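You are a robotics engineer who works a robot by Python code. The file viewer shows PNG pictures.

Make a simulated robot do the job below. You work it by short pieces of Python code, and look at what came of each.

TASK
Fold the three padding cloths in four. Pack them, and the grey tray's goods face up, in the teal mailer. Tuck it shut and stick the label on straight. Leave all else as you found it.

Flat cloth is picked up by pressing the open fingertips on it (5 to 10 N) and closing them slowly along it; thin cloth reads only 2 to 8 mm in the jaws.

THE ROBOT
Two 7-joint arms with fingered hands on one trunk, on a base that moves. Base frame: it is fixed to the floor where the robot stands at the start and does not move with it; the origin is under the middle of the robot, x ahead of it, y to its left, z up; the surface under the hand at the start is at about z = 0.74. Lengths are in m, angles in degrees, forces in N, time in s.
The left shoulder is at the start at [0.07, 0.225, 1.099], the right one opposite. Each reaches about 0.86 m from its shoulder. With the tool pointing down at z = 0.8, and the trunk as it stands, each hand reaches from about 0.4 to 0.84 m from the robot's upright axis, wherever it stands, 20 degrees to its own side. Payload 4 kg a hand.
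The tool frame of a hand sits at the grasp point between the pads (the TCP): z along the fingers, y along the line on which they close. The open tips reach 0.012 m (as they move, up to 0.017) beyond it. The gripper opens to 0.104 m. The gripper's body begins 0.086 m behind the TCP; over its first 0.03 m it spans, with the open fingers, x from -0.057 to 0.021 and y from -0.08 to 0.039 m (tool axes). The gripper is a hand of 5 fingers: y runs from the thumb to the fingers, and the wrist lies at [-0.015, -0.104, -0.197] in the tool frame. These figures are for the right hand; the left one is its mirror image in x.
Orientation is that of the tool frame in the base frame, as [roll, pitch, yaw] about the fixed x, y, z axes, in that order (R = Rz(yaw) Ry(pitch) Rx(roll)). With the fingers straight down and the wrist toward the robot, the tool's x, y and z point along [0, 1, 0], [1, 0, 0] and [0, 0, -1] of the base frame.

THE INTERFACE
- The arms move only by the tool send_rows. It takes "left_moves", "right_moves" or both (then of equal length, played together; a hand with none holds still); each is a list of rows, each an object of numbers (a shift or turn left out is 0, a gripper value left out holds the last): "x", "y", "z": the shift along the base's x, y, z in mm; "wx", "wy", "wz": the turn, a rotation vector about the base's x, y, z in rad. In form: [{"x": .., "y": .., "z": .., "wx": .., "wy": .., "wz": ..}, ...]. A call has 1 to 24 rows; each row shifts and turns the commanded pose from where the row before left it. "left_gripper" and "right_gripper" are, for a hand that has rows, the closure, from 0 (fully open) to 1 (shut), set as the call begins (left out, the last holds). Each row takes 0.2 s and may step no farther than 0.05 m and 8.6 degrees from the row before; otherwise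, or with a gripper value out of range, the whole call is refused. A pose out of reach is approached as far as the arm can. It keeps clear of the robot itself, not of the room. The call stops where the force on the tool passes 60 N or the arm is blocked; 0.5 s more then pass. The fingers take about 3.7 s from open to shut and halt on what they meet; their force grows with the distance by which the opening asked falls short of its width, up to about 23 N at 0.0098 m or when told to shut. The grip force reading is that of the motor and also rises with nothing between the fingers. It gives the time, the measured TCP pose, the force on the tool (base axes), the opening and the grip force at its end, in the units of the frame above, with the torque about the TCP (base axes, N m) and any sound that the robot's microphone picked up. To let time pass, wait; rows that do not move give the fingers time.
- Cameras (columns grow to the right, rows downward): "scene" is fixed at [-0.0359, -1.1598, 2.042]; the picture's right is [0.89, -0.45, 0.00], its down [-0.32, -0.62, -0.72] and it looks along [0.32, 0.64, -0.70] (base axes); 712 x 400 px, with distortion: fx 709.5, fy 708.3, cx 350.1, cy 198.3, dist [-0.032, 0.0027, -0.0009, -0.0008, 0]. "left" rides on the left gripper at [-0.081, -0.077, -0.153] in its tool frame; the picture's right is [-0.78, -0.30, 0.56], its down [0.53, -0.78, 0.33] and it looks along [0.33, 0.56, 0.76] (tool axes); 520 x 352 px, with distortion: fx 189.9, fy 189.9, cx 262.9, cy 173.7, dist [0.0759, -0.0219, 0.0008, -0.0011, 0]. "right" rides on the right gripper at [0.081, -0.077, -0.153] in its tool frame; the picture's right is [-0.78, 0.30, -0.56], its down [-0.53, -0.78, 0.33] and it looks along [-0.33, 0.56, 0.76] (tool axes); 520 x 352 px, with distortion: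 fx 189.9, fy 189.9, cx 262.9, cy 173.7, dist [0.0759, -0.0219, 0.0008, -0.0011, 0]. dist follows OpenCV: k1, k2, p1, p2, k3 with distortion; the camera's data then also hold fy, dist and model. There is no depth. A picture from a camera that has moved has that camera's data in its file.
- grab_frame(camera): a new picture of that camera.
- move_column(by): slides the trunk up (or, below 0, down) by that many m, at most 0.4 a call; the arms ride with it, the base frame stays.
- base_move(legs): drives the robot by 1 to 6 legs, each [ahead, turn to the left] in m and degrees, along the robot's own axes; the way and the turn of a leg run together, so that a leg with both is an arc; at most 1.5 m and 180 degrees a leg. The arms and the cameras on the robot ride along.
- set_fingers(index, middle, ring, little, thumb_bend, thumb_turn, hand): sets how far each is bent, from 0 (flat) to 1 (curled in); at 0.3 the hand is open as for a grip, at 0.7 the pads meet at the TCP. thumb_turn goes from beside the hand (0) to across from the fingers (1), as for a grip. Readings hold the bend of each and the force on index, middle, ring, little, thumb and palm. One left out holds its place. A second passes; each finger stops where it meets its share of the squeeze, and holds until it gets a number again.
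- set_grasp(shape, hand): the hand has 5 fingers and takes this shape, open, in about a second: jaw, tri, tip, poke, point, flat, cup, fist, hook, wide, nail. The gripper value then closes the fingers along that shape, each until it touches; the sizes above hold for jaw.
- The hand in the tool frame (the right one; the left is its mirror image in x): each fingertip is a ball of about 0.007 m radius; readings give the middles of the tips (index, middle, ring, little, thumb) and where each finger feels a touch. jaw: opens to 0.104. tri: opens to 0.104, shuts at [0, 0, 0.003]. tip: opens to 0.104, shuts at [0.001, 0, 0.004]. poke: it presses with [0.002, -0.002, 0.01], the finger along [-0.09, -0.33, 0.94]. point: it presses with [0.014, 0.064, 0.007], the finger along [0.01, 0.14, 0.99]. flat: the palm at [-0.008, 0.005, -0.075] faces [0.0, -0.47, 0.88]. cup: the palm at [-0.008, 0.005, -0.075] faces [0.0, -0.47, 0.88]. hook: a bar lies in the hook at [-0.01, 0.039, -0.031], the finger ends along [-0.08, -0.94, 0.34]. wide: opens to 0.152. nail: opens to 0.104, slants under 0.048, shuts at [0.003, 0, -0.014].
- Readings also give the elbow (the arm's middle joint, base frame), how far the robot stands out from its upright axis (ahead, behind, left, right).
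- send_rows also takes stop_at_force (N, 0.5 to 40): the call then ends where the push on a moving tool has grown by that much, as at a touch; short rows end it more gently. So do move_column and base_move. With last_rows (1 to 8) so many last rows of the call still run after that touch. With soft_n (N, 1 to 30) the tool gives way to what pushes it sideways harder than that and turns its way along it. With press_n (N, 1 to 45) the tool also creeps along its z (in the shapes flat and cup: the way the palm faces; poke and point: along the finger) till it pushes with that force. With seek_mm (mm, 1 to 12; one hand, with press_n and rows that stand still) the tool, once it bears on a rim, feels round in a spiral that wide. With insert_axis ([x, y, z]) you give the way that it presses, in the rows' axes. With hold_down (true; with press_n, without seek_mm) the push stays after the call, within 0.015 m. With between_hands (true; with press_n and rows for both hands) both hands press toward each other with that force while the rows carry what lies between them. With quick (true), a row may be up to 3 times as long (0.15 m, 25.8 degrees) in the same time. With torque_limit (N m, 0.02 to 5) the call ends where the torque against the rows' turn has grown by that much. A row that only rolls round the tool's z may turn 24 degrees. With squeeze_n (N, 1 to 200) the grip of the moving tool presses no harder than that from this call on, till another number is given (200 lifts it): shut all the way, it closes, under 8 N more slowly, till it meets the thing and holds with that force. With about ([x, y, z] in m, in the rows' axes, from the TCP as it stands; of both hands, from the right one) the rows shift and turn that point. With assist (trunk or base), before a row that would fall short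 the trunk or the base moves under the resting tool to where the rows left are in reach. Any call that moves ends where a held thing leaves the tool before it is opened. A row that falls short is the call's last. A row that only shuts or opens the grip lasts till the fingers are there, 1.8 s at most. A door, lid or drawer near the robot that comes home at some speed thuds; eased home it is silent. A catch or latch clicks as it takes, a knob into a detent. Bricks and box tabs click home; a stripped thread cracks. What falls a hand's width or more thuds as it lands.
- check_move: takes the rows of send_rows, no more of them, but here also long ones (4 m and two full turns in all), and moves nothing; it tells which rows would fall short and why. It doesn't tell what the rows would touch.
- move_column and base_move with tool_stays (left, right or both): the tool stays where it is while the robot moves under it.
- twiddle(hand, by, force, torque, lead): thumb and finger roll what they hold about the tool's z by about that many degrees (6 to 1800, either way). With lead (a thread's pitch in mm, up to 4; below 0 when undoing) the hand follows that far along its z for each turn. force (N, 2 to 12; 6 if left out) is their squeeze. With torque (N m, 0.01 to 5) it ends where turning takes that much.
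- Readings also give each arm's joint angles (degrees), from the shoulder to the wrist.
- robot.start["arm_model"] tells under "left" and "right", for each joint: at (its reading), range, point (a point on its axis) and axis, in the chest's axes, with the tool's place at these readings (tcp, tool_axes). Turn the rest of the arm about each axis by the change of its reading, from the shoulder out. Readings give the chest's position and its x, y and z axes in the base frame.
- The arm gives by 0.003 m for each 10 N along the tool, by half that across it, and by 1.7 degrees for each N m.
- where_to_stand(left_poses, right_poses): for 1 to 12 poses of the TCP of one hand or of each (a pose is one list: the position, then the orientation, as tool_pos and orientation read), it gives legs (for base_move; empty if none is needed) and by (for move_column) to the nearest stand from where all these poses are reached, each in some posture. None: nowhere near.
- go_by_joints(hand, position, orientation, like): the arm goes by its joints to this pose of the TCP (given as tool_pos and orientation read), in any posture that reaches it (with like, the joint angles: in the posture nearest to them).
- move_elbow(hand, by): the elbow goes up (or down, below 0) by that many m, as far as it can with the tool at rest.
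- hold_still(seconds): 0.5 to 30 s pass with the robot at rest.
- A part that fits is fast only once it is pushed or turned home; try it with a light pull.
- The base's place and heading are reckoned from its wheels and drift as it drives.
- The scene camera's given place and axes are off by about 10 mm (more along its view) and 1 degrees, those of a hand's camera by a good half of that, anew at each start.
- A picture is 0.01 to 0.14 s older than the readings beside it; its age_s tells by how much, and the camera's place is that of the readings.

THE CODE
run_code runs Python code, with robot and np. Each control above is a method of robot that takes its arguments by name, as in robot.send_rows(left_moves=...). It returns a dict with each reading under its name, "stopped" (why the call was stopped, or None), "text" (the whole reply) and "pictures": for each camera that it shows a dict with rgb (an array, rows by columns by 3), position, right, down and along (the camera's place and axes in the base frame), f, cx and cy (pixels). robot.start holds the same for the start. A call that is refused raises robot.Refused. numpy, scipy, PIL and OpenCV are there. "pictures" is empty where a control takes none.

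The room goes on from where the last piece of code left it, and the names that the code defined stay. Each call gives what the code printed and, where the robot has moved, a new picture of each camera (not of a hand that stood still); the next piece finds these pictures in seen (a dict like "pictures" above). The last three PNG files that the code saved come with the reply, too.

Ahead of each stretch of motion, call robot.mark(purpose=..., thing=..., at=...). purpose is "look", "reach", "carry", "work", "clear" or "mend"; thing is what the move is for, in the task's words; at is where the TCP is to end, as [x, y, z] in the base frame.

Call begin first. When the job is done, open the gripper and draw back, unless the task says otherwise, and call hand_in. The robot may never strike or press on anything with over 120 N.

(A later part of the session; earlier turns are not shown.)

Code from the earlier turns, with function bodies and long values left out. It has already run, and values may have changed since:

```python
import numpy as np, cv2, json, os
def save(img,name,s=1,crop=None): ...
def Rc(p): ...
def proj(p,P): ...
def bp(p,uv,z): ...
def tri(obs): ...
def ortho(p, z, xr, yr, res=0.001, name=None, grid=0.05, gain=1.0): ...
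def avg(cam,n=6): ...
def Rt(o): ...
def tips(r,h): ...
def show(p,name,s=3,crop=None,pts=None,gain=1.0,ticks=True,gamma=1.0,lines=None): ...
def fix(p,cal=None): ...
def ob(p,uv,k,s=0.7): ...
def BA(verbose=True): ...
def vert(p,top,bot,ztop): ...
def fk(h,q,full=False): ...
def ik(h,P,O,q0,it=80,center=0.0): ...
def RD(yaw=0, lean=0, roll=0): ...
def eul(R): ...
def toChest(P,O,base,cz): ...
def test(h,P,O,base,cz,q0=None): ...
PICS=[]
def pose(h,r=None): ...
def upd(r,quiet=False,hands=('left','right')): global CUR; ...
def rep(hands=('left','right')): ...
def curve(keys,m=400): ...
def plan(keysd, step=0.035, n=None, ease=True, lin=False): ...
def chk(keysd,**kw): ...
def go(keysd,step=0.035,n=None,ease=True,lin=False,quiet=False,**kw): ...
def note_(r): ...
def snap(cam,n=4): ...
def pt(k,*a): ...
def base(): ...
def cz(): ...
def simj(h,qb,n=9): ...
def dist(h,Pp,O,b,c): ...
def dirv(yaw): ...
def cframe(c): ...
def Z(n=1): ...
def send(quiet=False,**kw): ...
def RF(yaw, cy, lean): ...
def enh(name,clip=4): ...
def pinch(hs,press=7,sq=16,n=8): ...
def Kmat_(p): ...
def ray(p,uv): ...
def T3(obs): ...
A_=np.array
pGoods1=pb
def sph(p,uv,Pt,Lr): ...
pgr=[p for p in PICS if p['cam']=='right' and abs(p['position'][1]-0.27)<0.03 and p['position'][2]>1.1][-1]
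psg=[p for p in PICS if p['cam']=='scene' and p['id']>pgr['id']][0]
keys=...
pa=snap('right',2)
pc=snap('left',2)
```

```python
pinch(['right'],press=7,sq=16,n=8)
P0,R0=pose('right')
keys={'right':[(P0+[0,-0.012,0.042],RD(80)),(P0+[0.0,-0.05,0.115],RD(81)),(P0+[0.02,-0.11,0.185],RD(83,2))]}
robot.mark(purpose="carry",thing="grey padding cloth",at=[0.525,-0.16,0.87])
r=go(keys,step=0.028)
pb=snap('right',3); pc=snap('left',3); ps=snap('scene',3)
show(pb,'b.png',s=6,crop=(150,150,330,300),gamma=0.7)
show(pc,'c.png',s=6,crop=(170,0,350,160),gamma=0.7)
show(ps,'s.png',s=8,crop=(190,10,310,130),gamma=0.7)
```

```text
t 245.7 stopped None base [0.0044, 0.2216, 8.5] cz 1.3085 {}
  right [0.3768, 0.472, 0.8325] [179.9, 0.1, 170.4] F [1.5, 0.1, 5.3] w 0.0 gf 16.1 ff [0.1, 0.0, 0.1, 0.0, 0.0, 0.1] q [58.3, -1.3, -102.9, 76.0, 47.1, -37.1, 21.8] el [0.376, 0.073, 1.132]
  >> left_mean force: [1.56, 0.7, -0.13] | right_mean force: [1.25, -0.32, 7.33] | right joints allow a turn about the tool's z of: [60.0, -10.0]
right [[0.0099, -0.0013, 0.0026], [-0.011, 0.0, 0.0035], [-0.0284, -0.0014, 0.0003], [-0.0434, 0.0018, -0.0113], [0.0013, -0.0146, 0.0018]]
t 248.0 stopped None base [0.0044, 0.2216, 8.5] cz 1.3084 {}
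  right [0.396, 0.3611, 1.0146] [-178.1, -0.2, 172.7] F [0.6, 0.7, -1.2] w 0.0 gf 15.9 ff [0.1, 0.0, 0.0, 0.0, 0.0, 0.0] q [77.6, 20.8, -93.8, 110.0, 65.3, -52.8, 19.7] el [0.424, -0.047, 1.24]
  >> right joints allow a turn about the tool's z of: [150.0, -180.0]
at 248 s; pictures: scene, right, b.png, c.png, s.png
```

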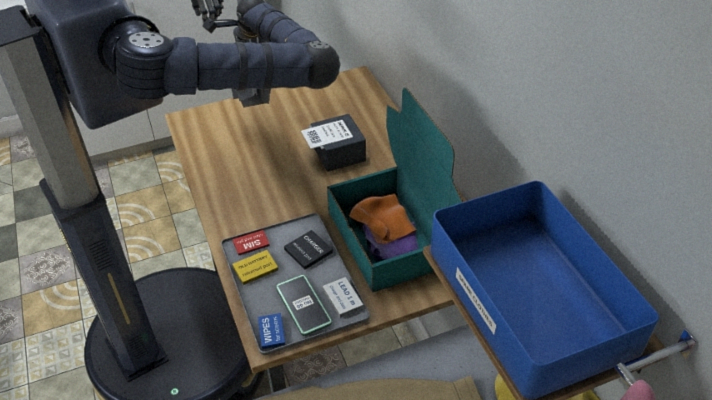

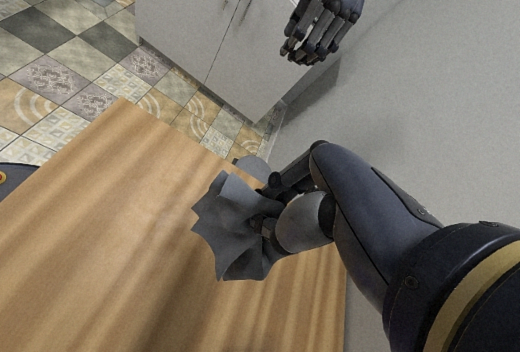

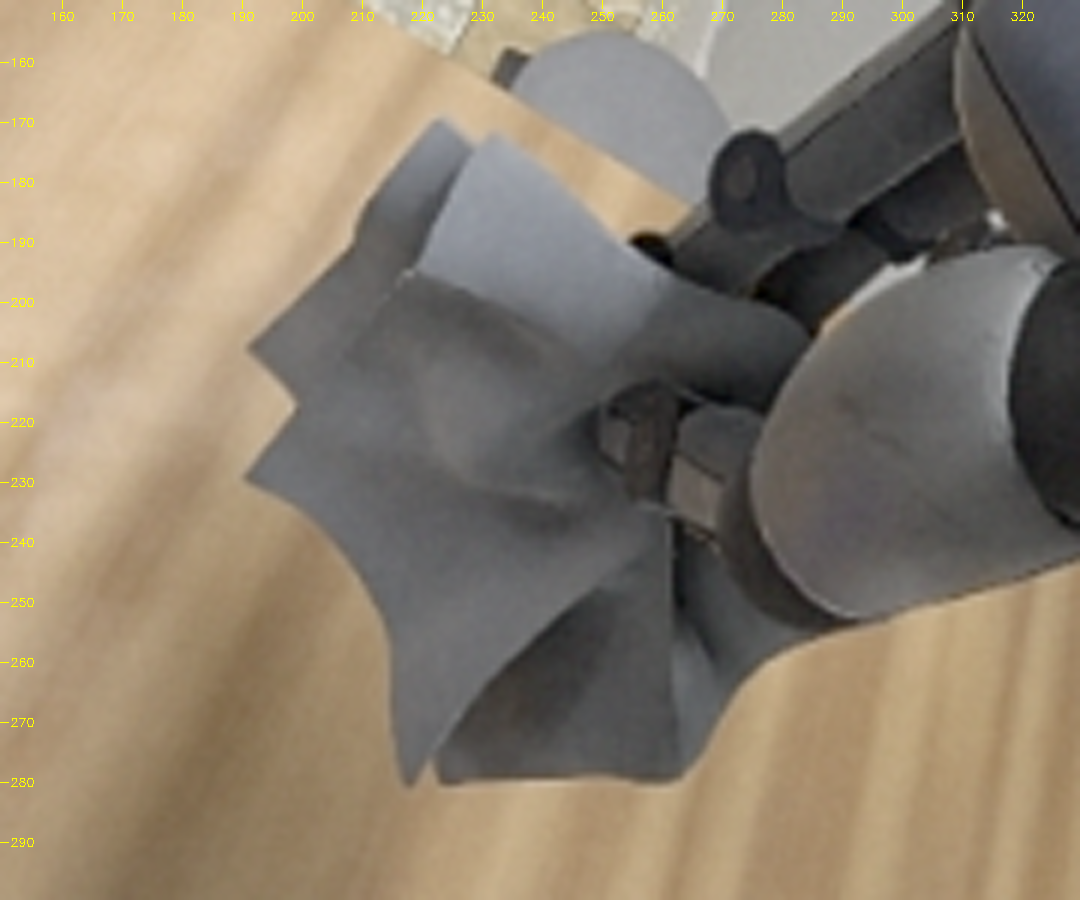

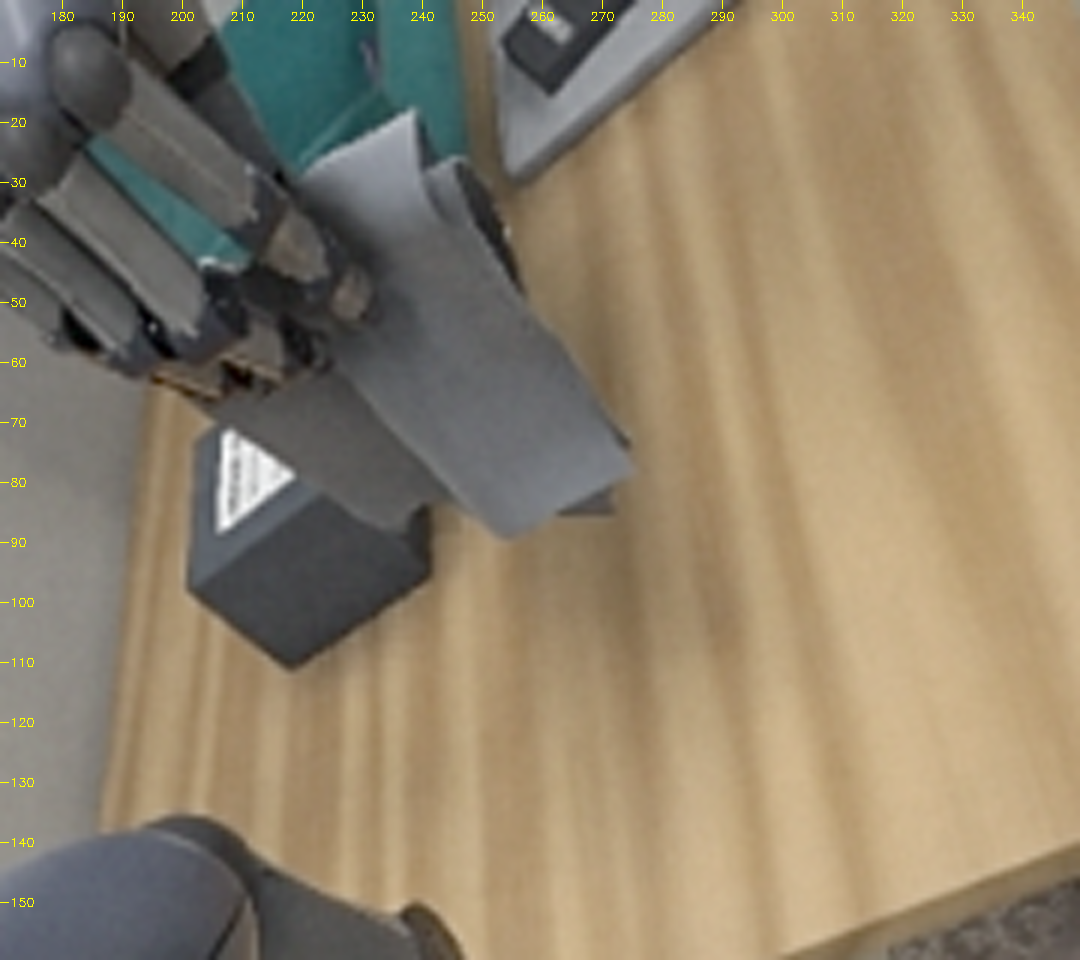

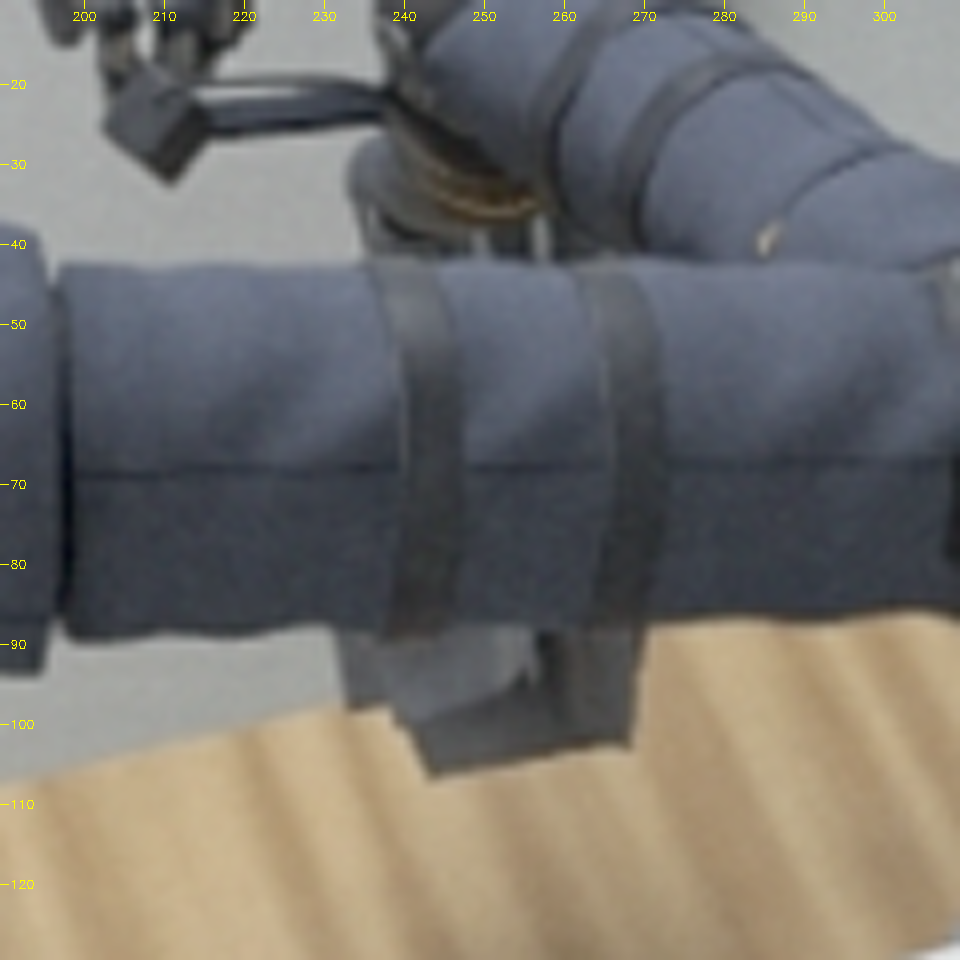

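```python
P0,R0=pose('right')
for nm,o in dict(fin=[(pb,(218,281)),(ps,(256,94))],fin2=[(pb,(218,281)),(ps,(243,106))],c=[(pb,(223,280)),(ps,(243,106))],far=[(pb,(263,280)),(ps,(268,102))],n1=[(pb,(191,208)),(ps,(233,98))],n2=[(pb,(191,229)),(ps,(239,100))],l1=[(pc,(275,78)),(ps,(233,98))]).items():
    X,e=T3(o); print(nm,(X-P0).round(3),e)
keys={'right':[(A_([0.43,0.22,1.05]),RD(84,3)),(A_([0.495,-0.05,1.055]),RD(85,6)),(A_([0.515,-0.20,1.04]),RD(85.5,8)),(A_([0.515,-0.255,0.995]),RD(85.5,8))]}
chk(keys,step=0.04)
r=go(keys,step=0.04)
pb=snap('right',3); ps=snap('scene',3)
show(pb,'b.png',s=4,crop=(100,110,340,320),gamma=0.6)
show(ps,'s.png',s=8,crop=(330,170,450,290),gamma=0.7)
```

```text
fin [-0.005 -0.069 -0.051] [0.0013, 0.0013]
fin2 [-0.024 -0.07  -0.065] [0.024, 0.024]
c [-0.021 -0.068 -0.065] [0.0263, 0.0263]
far [ 0.042 -0.061 -0.079] [0.0216, 0.0216]
n1 [-0.051 -0.001 -0.092] [0.0, 0.0]
n2 [-0.042 -0.026 -0.086] [0.0, 0.0]
l1 [-0.048  0.007 -0.099] [0.0006, 0.0006]
18 rows: every row is in reach
right fingertips at the last pose, as now bent (base frame): [[0.504, -0.256, 0.992], [0.526, -0.257, 0.991], [0.543, -0.258, 0.995], [0.559, -0.255, 1.006], [0.514, -0.267, 0.994]]
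t 252.2 stopped None base [0.0044, 0.2216, 8.5] cz 1.308 {}
  right [0.5161, -0.2556, 0.9943] [-172.1, 0.2, 175.7] F [0.4, 1.4, -0.1] w 0.0 gf 16.3 ff [0.0, 0.1, 0.0, 0.0, 0.0, 0.0] q [74.3, 79.7, -90.1, 69.5, 123.0, -75.3, -96.1] el [0.226, -0.301, 1.287]
  >> right joints allow a turn about the tool's z of: [230.0, -100.0]
at 253 s; pictures: scene, right, b.png, s.png
```

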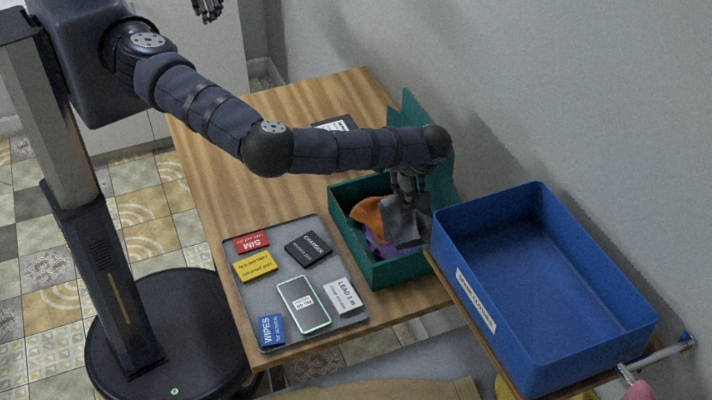

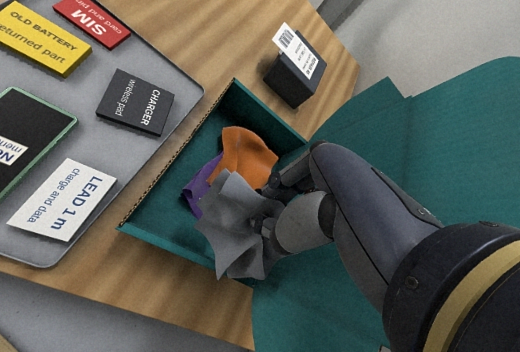

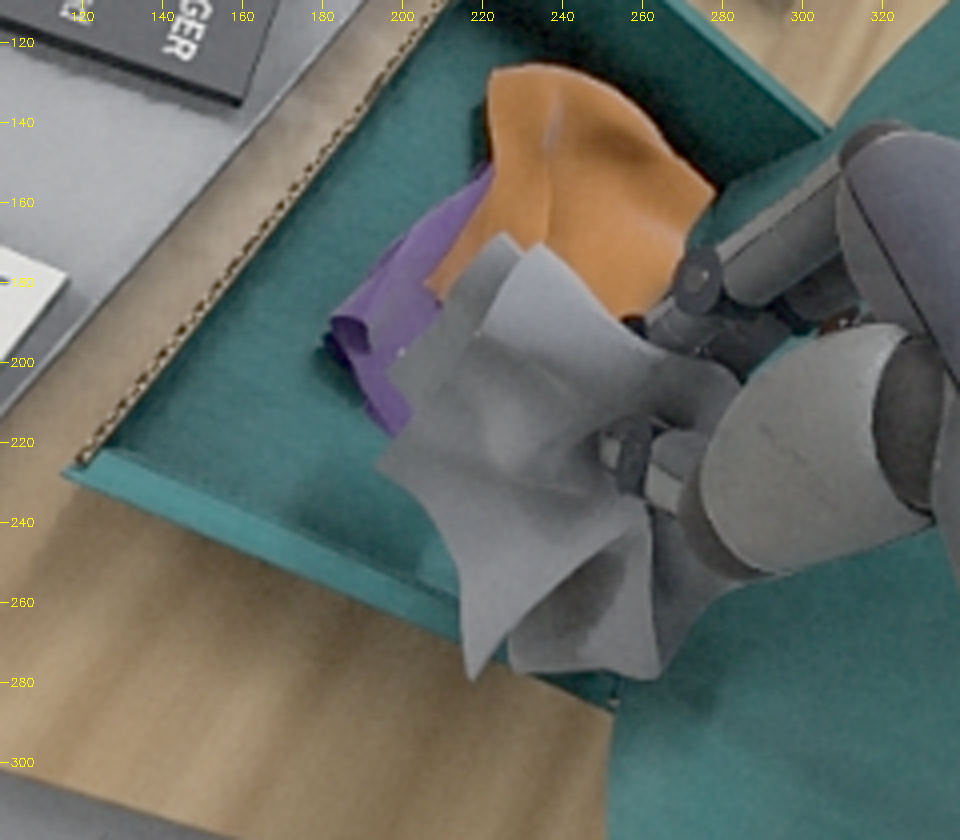

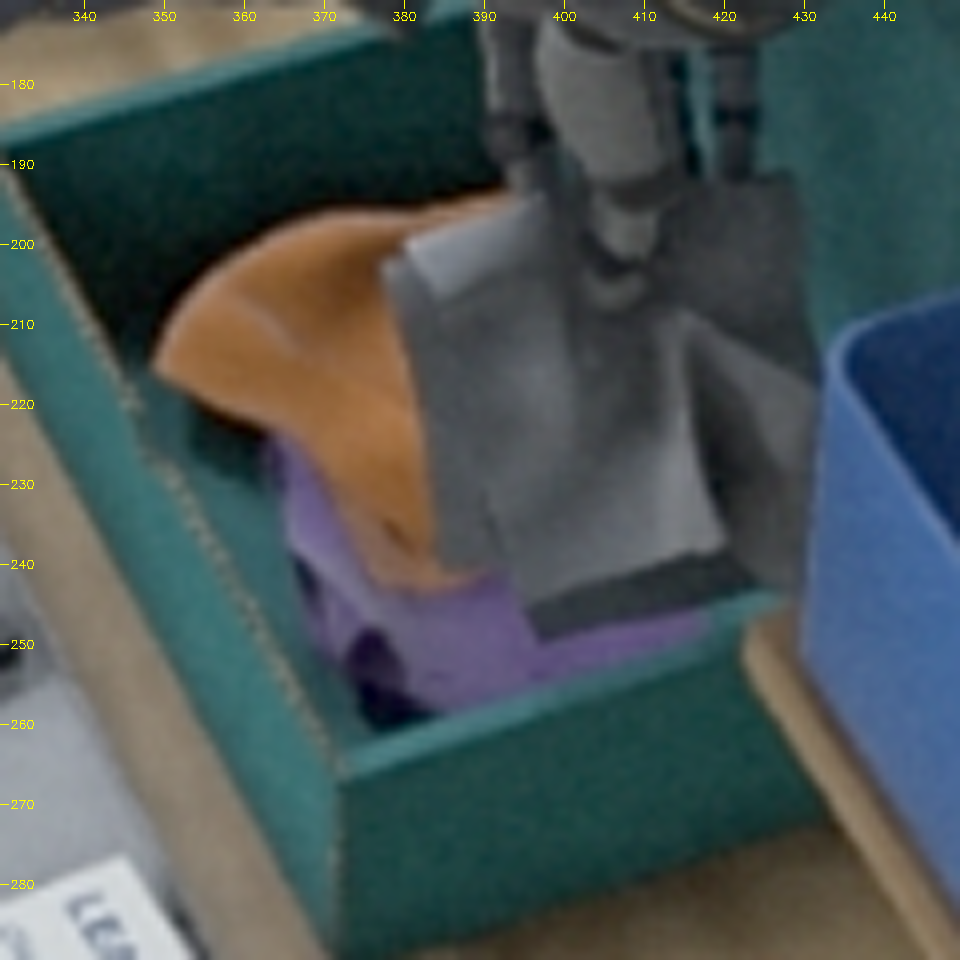

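```python
keys={'right':[(A_([0.517,-0.259,0.97]),RD(85.5,9)),(A_([0.519,-0.24,0.94]),RD(85.5,10)),(A_([0.521,-0.20,0.907]),RD(85.5,11)),(A_([0.523,-0.167,0.88]),RD(85.5,12)),(A_([0.524,-0.153,0.867]),RD(85.5,12))]}
chk(keys,step=0.02)
r=go(keys,step=0.02)
pb=snap('right',4); ps=snap('scene',5)
show(pb,'b.png',s=3,crop=(60,60,400,350),gamma=0.6)
show(ps,'s.png',s=8,crop=(320,160,450,280),gamma=0.6)
```

```text
10 rows: every row is in reach
right fingertips at the last pose, as now bent (base frame): [[0.512, -0.153, 0.865], [0.534, -0.154, 0.864], [0.551, -0.156, 0.868], [0.566, -0.152, 0.879], [0.522, -0.165, 0.868]]
t 255.1 stopped None base [0.0044, 0.2216, 8.5] cz 1.3094 {}
  right [0.5231, -0.1528, 0.8671] [-167.6, -0.1, 175.1] F [1.0, 0.1, -0.4] w 0.0 gf 16.4 ff [0.0, 0.0, 0.0, 0.0, 0.1, 0.0] q [64.2, 67.8, -96.2, 75.0, 117.1, -52.8, -85.1] el [0.275, -0.27, 1.245]
  >> right joints allow a turn about the tool's z of: [30.0, -120.0]
at 255 s; pictures: scene, right, b.png, s.png
```

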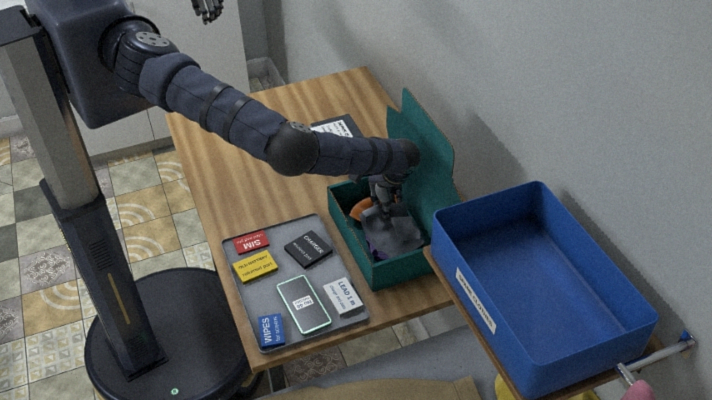

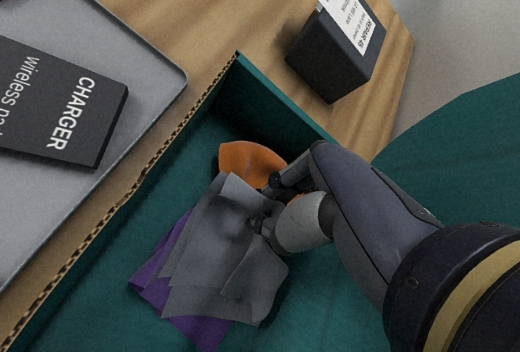

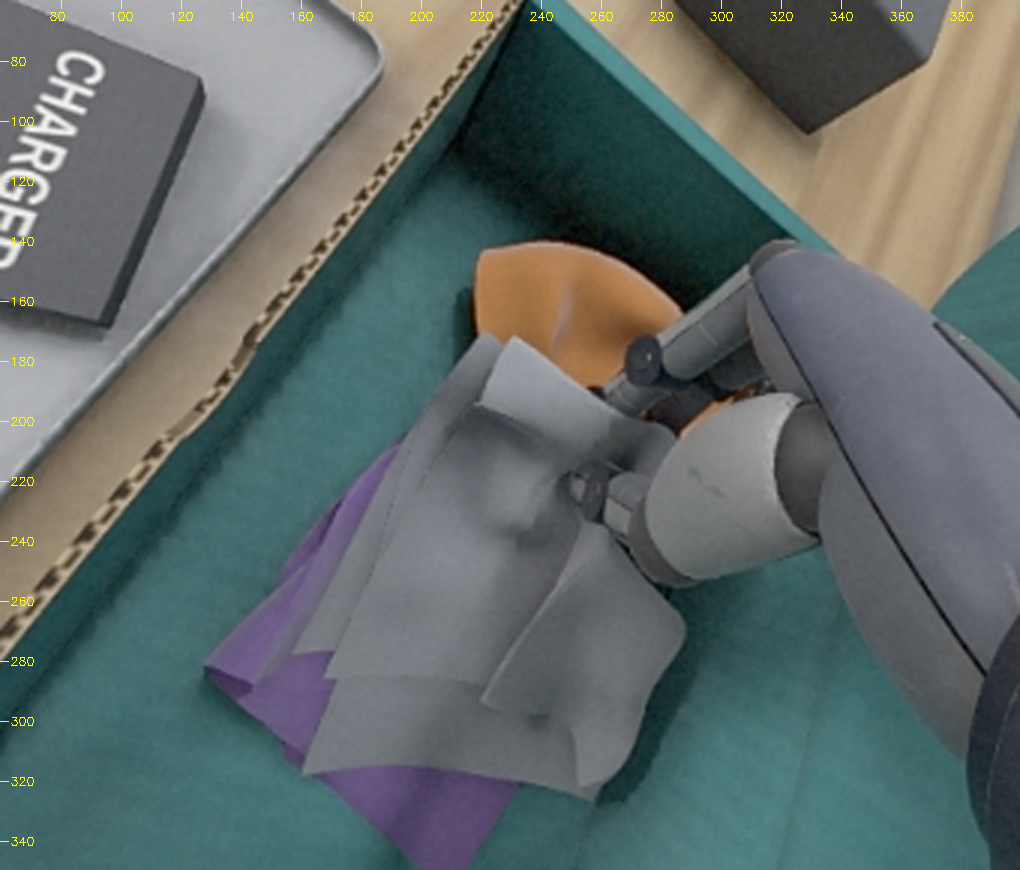

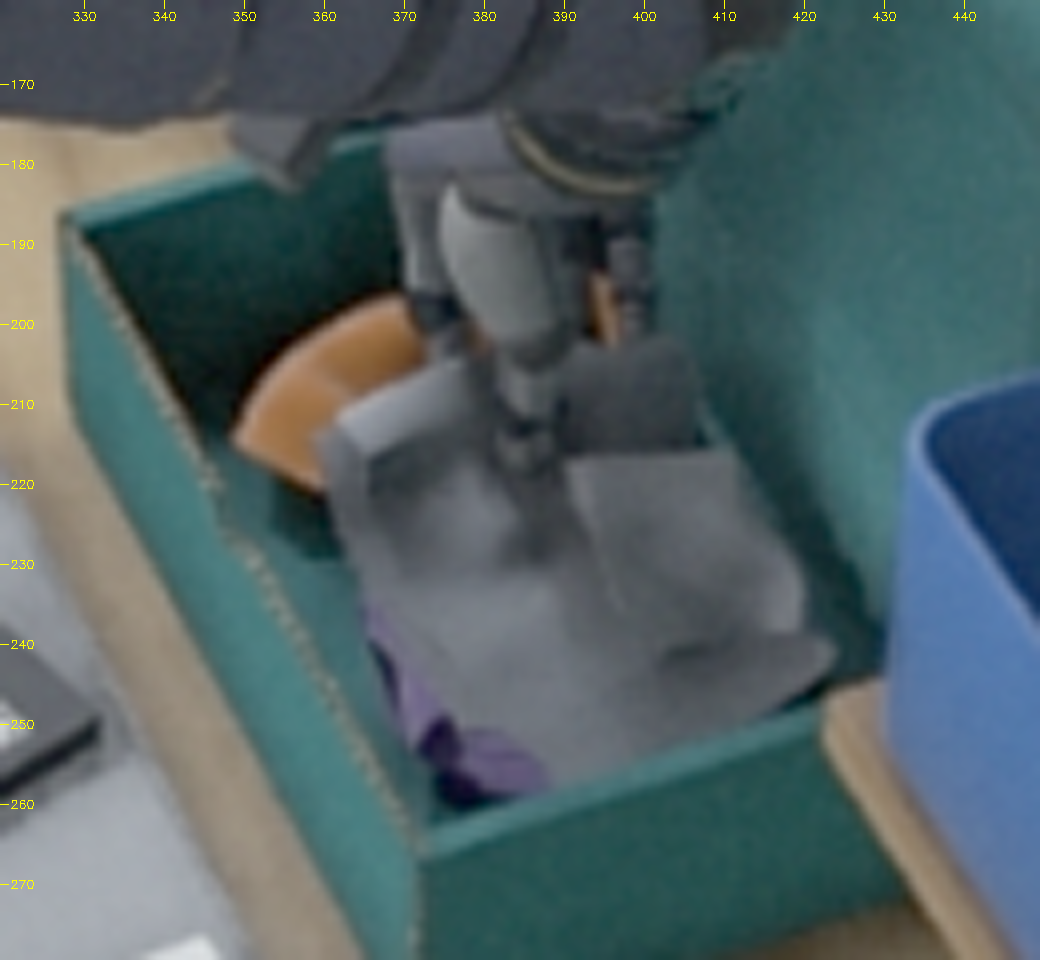

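```python
P0,R0=pose('right')
robot.mark(purpose="clear",thing="grey padding cloth",at=[0.47,-0.18,0.985])
send(True,right_moves=Z(4),right_gripper=0.62)
r=go({'right':[(P0+[0,0,0.035],RD(85.5,11)),(A_([0.51,-0.16,0.955]),RD(82,6)),(A_([0.47,-0.18,0.985]),RD(70,0))]},step=0.035)
pb=snap('right',6); ps=snap('scene',6)
show(pb,'b.png',s=3,gamma=0.6)
show(ps,'s.png',s=5,crop=(210,160,450,370),gamma=0.7)
```

```text
t 258.5 stopped None base [0.0044, 0.2216, 8.5] cz 1.3094 {}
  right [0.4696, -0.1803, 0.9855] [179.9, 0.1, 160.1] F [1.6, 0.4, -0.5] w 0.04 gf 0.1 ff [0.0, 0.0, 0.0, 0.0, 0.0, 0.0] q [66.2, 91.2, -89.3, 93.8, 129.0, -53.3, -79.8] el [0.165, -0.319, 1.304]
  >> right joints allow a turn about the tool's z of: [40.0, -130.0]
at 258 s; pictures: scene, right, b.png, s.png
```

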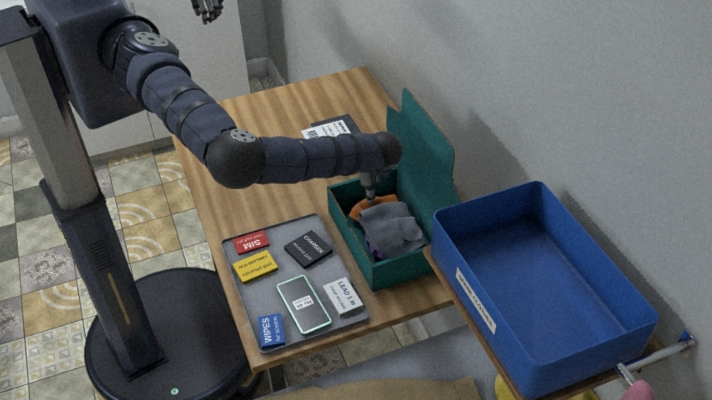

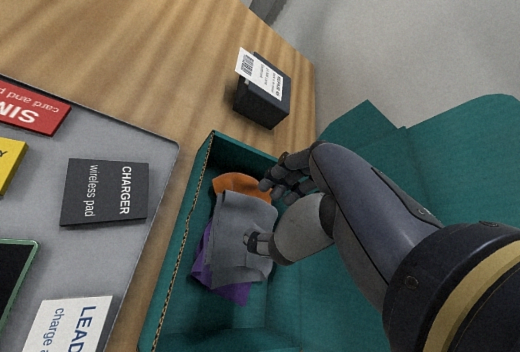

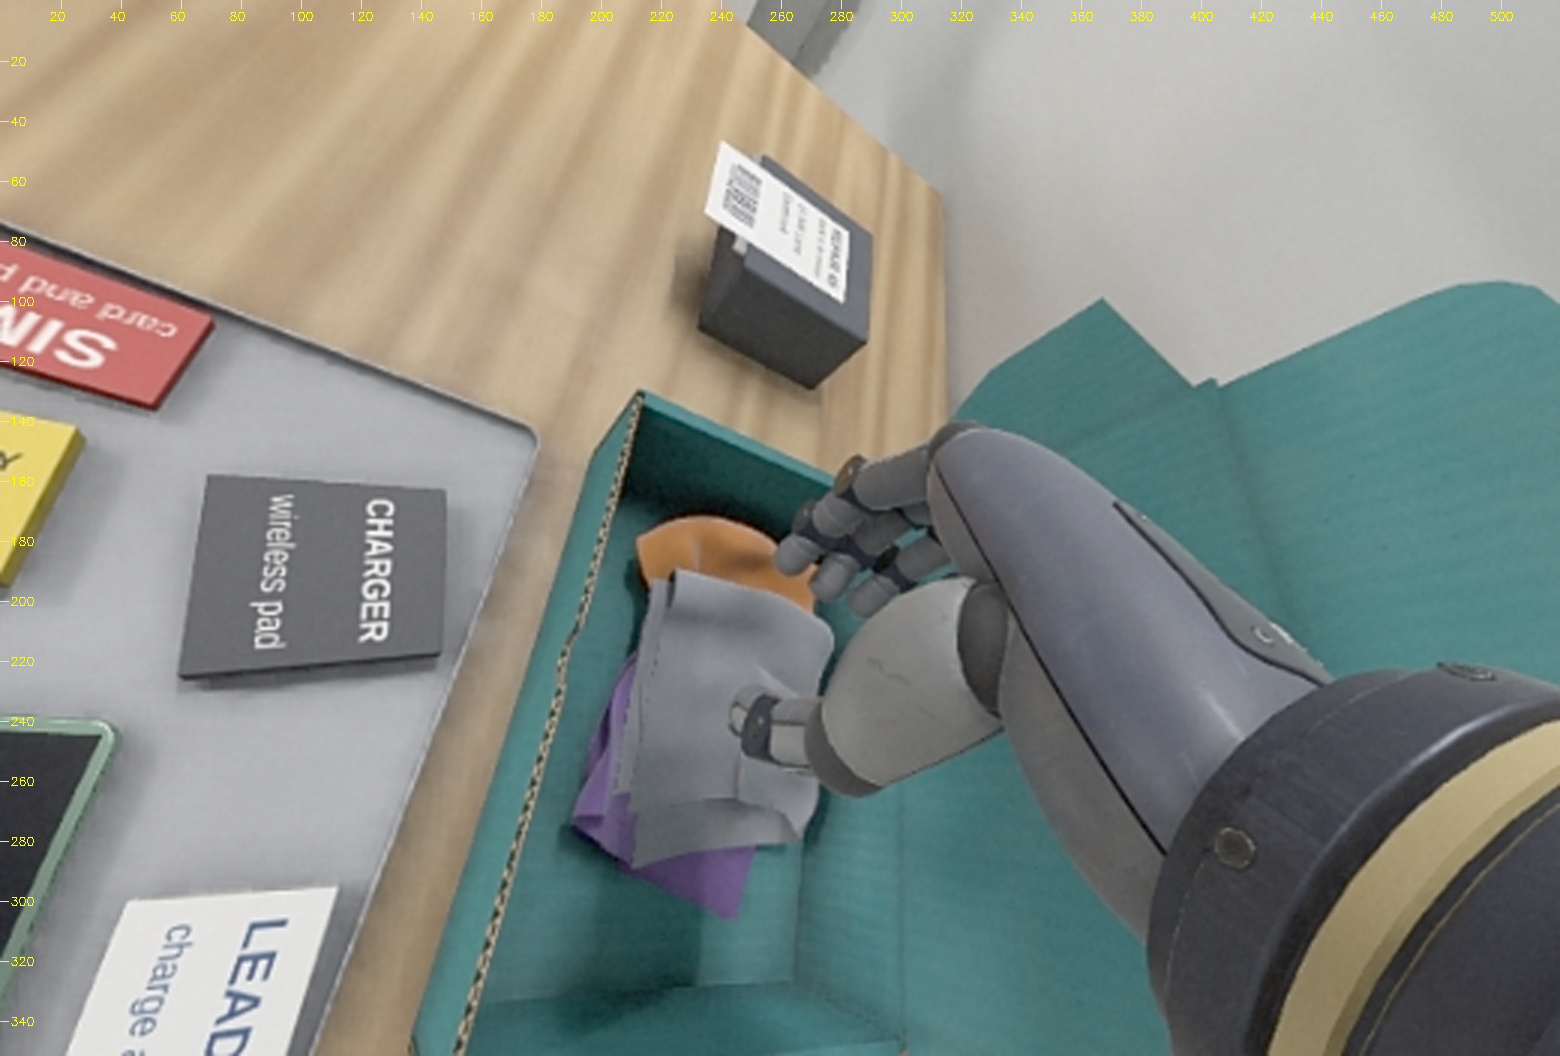

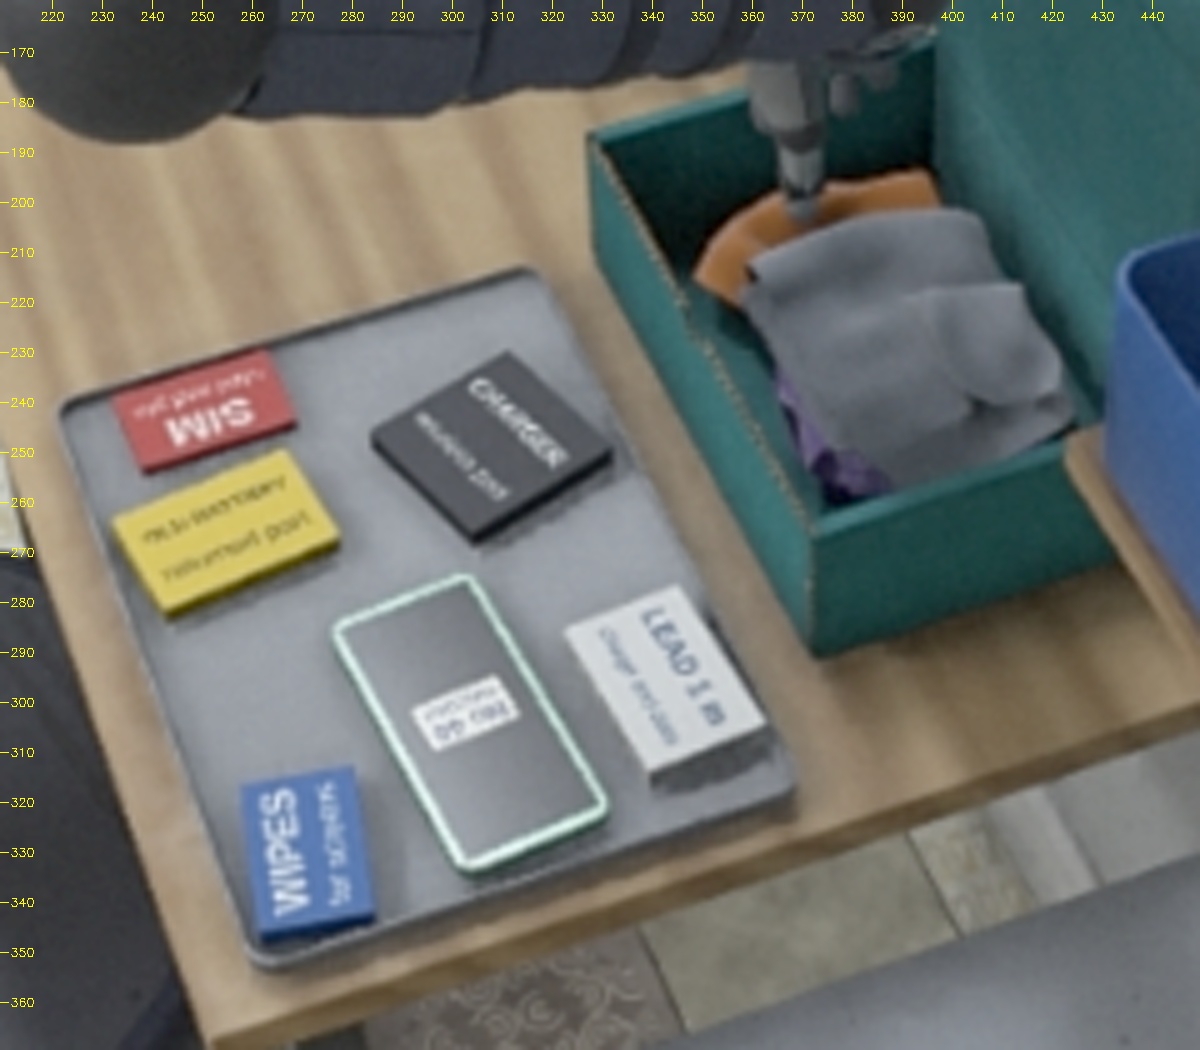

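```python
pG2=pb; psG=ps
show(psG,'s1.png',s=10,crop=(215,205,345,295),gamma=0.7)
show(psG,'s2.png',s=10,crop=(245,265,375,360),gamma=0.7)
show(pGoods1,'g1.png',s=5,crop=(0,0,220,280),gamma=0.7)
```

```text
at 258 s; pictures: s1.png, s2.png, g1.png
```

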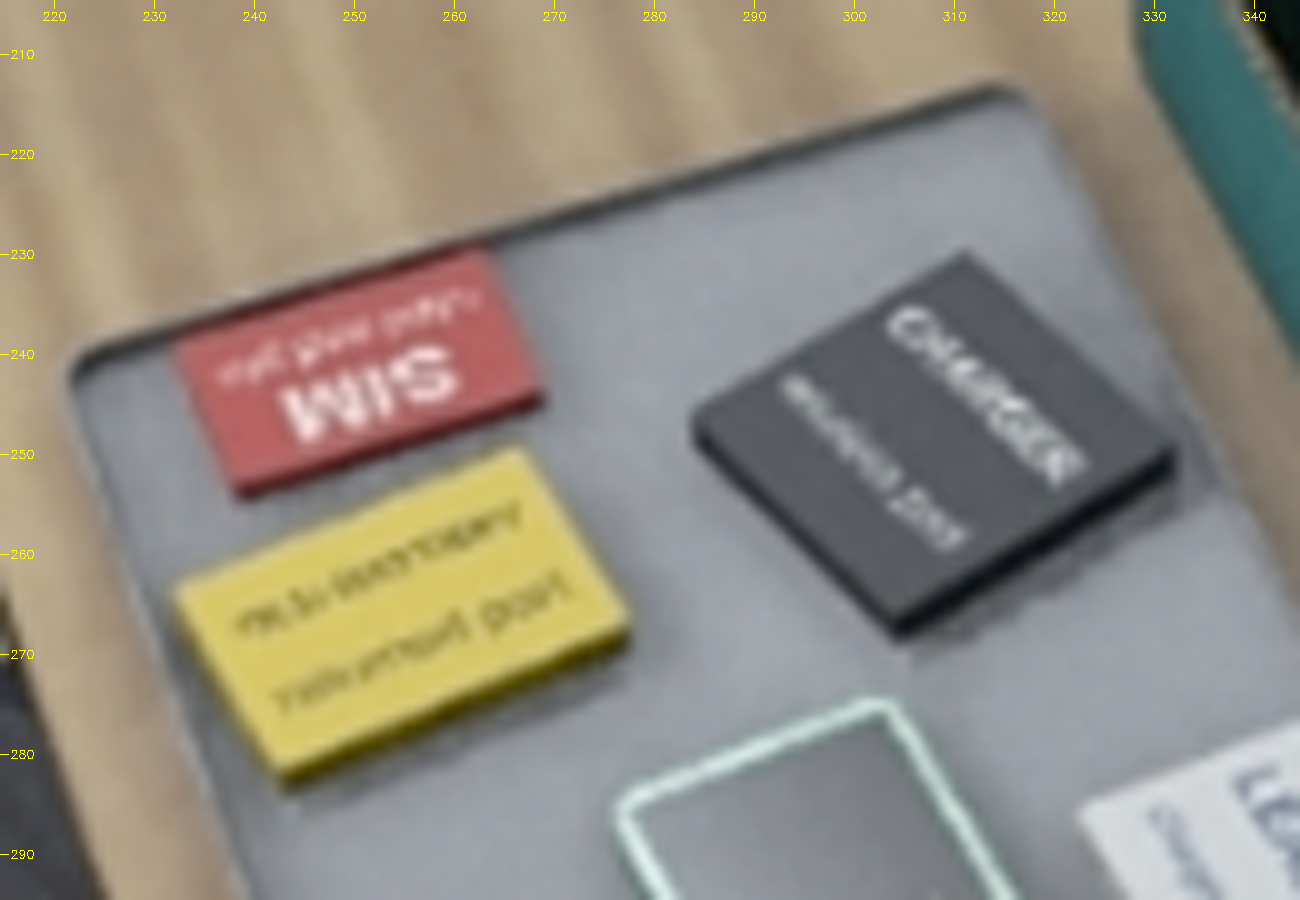

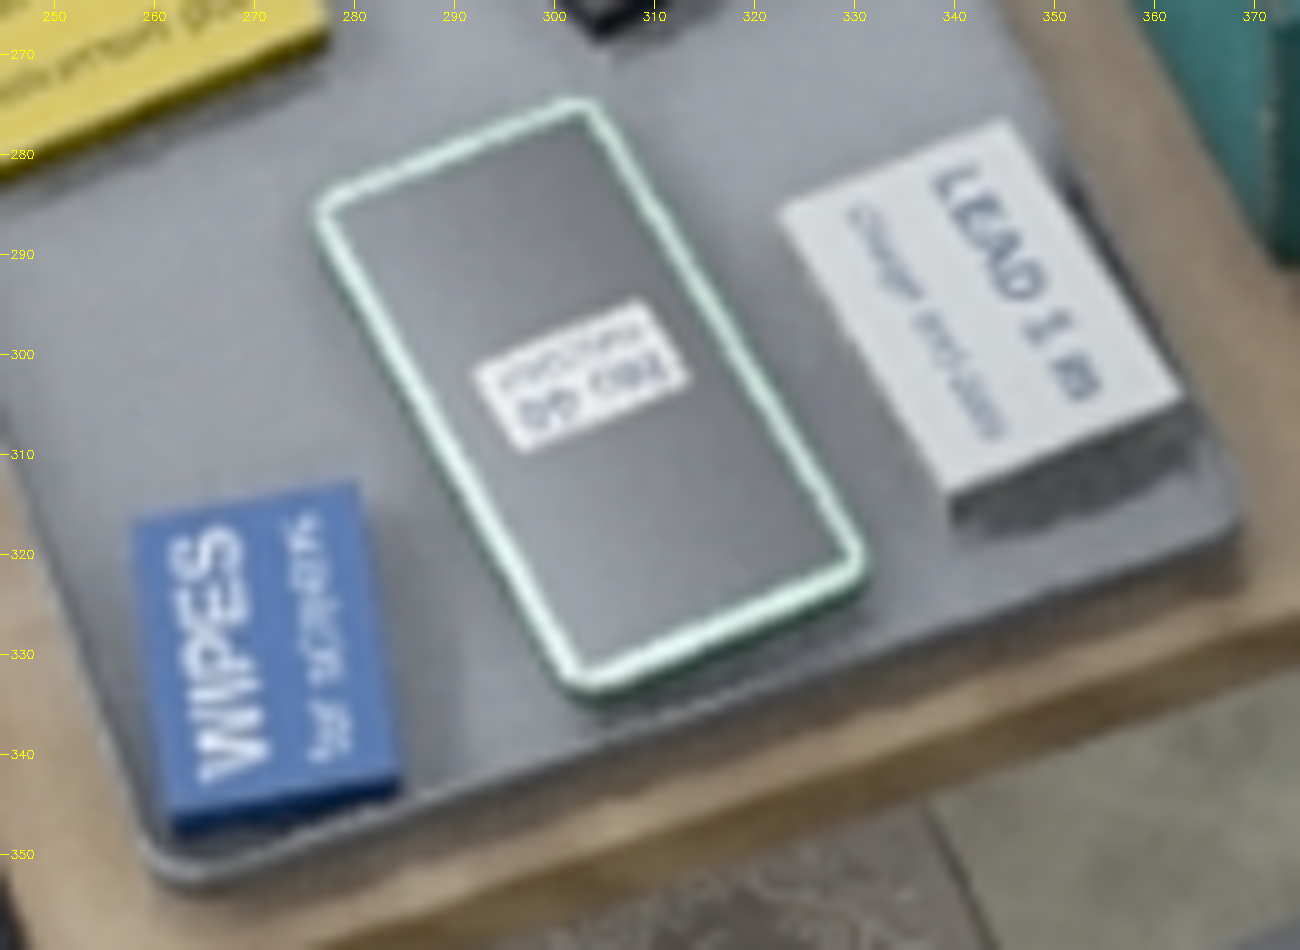

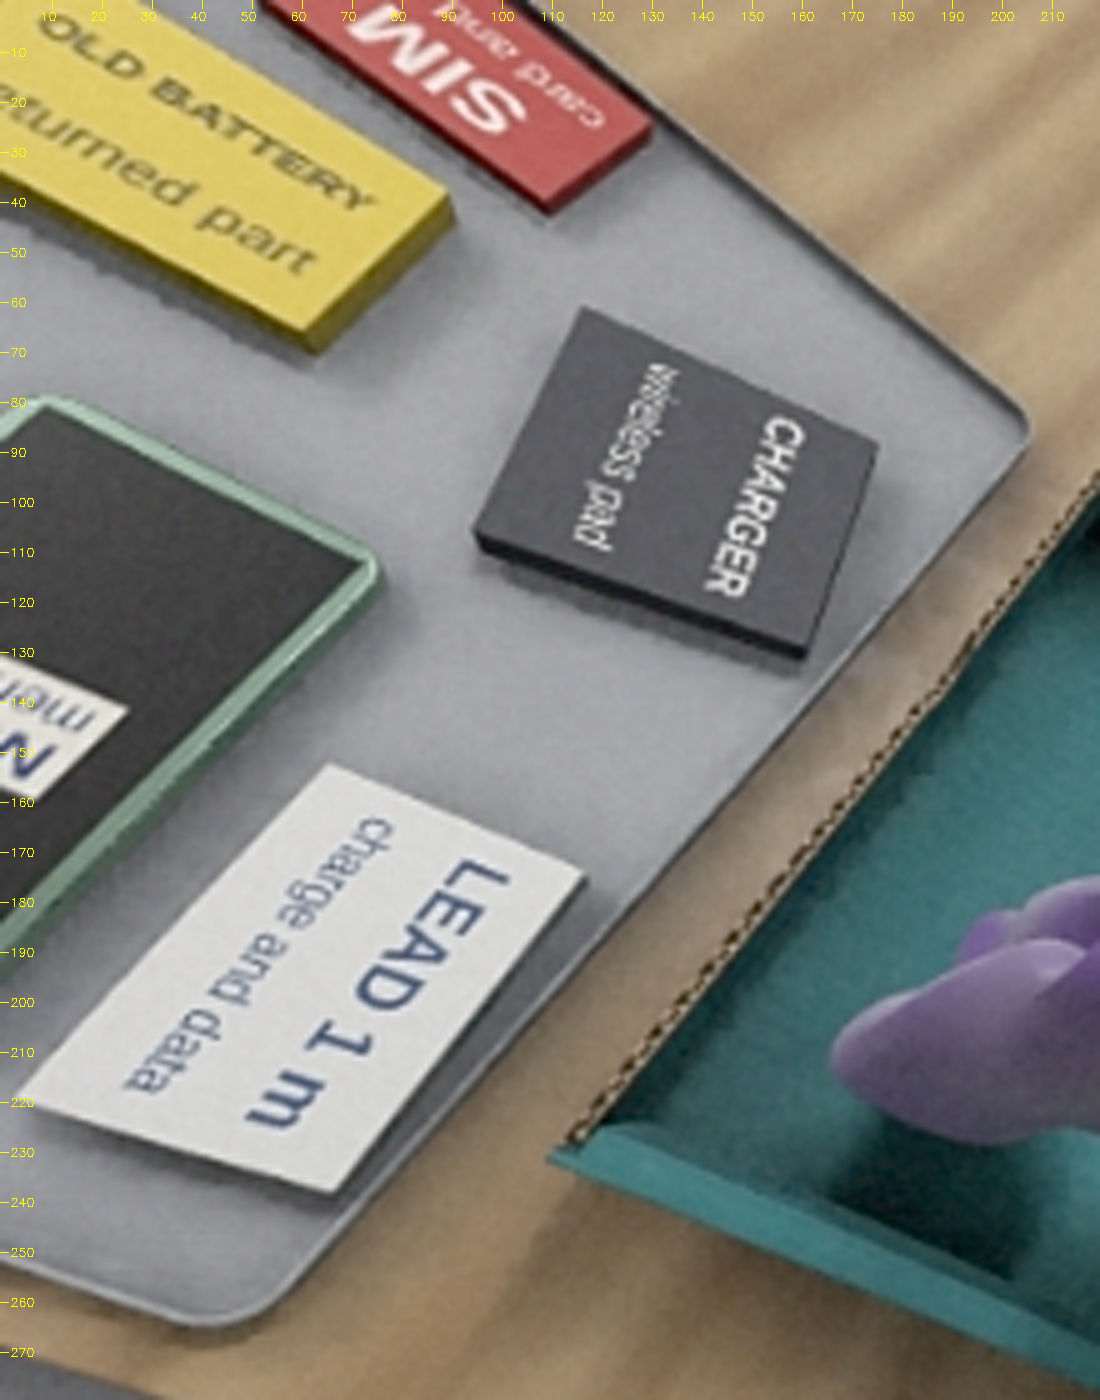

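```python
g1=pGoods1
obs={
'sim_fl':[(psG,(263,229.3)),(g1,(129.5,24.5)),(pG2,(70.5,105))],
'sim_fr':[(psG,(269,243.5)),(g1,(108.5,39.5)),(pG2,(50.5,133))],
'bat_fl':[(psG,(266.5,249)),(g1,(88.5,37.5)),(pG2,(25.5,141.5))],
'bat_fr':[(psG,(277.7,266.3)),(g1,(60.5,65))],
'bat_fr_b':[(psG,(277.7,269.5)),(g1,(62.5,70.5))],
'ch_fl':[(psG,(311.2,229.5)),(g1,(175,88.5)),(pG2,(148,163))],
'ch_fr':[(psG,(332,249.2)),(g1,(160.5,129)),(pG2,(146,217))],
'ch_fr_b':[(psG,(332,252)),(g1,(160,131.5))],
'ch_nr':[(psG,(304.3,265.8)),(g1,(94.3,106)),(pG2,(59.5,224.5))],
'ch_nr_b':[(psG,(304.5,268.8)),(g1,(95.5,110))],
'ch_nl':[(psG,(283.8,246.3)),(g1,(116,61)),(pG2,(68.5,157.5))],
'ld_fl':[(psG,(345.3,276.3)),(g1,(116.3,174)),(pG2,(112,295))],
'ld_fr':[(psG,(363,304.3)),(g1,(66,238))],
'ld_nr':[(psG,(339.5,314)),(g1,(2.5,220))],
'ld_nl':[(psG,(322.2,285.7)),(g1,(65,152.5)),(pG2,(42,300))],
'ph_fl':[(psG,(302.8,274.8)),(g1,(74.5,111.5)),(pG2,(36,242))],
'ph_nl':[(psG,(276.3,285.3)),(g1,(9,79.5))],
'tag1':[(psG,(308.7,294.5)),(g1,(25,141.5))],
'tray_fl':[(psG,(316.5,213.5)),(g1,(205,83)),(pG2,(178,144))],
}
G={}
for k,o in obs.items():
    G[k],e=T3(o); print(k,G[k],e)
fs=fix(psG)
def rect(nm,uv,z):
    C=bp(fs,uv,z)[:,:2]; e1=(C[1]-C[0]+C[2]-C[3])/2; e2=(C[3]-C[0]+C[2]-C[1])/2
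    print(nm,C.round(4).tolist(),'centre',C.mean(0).round(4),'sides',np.linalg.norm(e1).round(4),np.linalg.norm(e2).round(4),'dirs',np.degrees(np.arctan2(e1[1],e1[0])).round(1),np.degrees(np.arctan2(e2[1],e2[0])).round(1))
rect('sim',[(238.2,253),(269,243.5),(263,229.3),(232,239)],0.830)
rect('bat',[(242.7,281),(277.7,266.3),(266.5,249),(231.8,263.3)],0.834)
rect('ch',[(304.3,265.8),(332,249.2),(311.2,229.5),(283.8,246.3)],0.833)
rect('lead',[(339.5,314),(363,304.3),(345.3,276.3),(322.2,285.7)],0.835)
rect('wipes',[(261.3,346),(284.5,342),(280.3,312.5),(257.7,316.7)],0.833)
rect('phone',[(301,335),(332.3,322),(303.5,273),(274.8,284.7)],0.832)
rect('tray',[(260.5,353),(369.5,316.5),(316.5,212),(220.5,240.5)],0.828)
```

```text
sim_fl [ 0.264  -0.0425  0.8315] [0.0004, 0.0013, 0.0009]
sim_fr [ 0.2603 -0.0878  0.8297] [0.0008, 0.0007, 0.0012]
bat_fl [ 0.2479 -0.1073  0.8355] [0.0002, 0.0009, 0.0008]
bat_fr [ 0.2511 -0.166   0.8355] [0.0004, 0.0004]
bat_fr_b [ 0.2503 -0.1663  0.8247] [0.0, 0.0]
ch_fl [ 0.3631 -0.0983  0.8356] [0.0002, 0.0005, 0.0004]
ch_fr [ 0.3799 -0.175   0.835 ] [0.0007, 0.0002, 0.0006]
ch_fr_b [ 0.3798 -0.1758  0.8263] [0.0002, 0.0002]
ch_nr [ 0.304  -0.1924  0.8359] [0.0004, 0.0006, 0.0007]
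ch_nr_b [ 0.304  -0.1938  0.8267] [0.0003, 0.0003]
ch_nl [ 0.2858 -0.1154  0.8346] [0.0012, 0.0003, 0.0012]
ld_fl [ 0.3705 -0.2621  0.8375] [0.0012, 0.0005, 0.0012]
ld_fr [ 0.3709 -0.347   0.837 ] [0.0009, 0.0009]
ld_nr [ 0.3165 -0.3473  0.8367] [0.0003, 0.0003]
ld_nl [ 0.3157 -0.2621  0.8363] [0.0005, 0.0005, 0.0006]
ph_fl [ 0.292  -0.2104  0.831 ] [0.0006, 0.0003, 0.0005]
ph_nl [ 0.229  -0.2121  0.8316] [0.0, 0.0]
tag1 [ 0.2812 -0.2683  0.833 ] [0.0002, 0.0002]
tray_fl [ 0.3955 -0.053   0.835 ] [0.002, 0.001, 0.0011]
sim [[0.1873, -0.0841], [0.2606, -0.089], [0.2647, -0.0406], [0.1892, -0.0365]] centre [ 0.2254 -0.0626] sides 0.0745 0.0481 dirs -3.5 86.4
bat [[0.1674, -0.1694], [0.2516, -0.1653], [0.2483, -0.1057], [0.1632, -0.1102]] centre [ 0.2076 -0.1377] sides 0.0847 0.0595 dirs 2.9 93.6
ch [[0.3052, -0.1902], [0.3812, -0.1737], [0.3642, -0.0958], [0.2869, -0.1153]] centre [ 0.3343 -0.1438] sides 0.0787 0.0785 dirs 13.2 103.0
lead [[0.3172, -0.3463], [0.3723, -0.3462], [0.3725, -0.2605], [0.3165, -0.2613]] centre [ 0.3447 -0.3036] sides 0.0556 0.0854 dirs 0.5 90.2
wipes [[0.1428, -0.345], [0.1883, -0.3573], [0.2087, -0.285], [0.1624, -0.2735]] centre [ 0.1756 -0.3152] sides 0.0474 0.0746 dirs -14.5 74.4
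phone [[0.2251, -0.3562], [0.296, -0.3559], [0.2956, -0.2077], [0.2266, -0.2095]] centre [ 0.2608 -0.2823] sides 0.0699 0.1475 dirs 0.8 89.8
tray [[0.136, -0.3565], [0.3724, -0.376], [0.4007, -0.0444], [0.1641, -0.0269]] centre [ 0.2683 -0.2009] sides 0.2372 0.3318 dirs -4.5 85.1
at 258 s; pictures: none, as the robot has not moved
```

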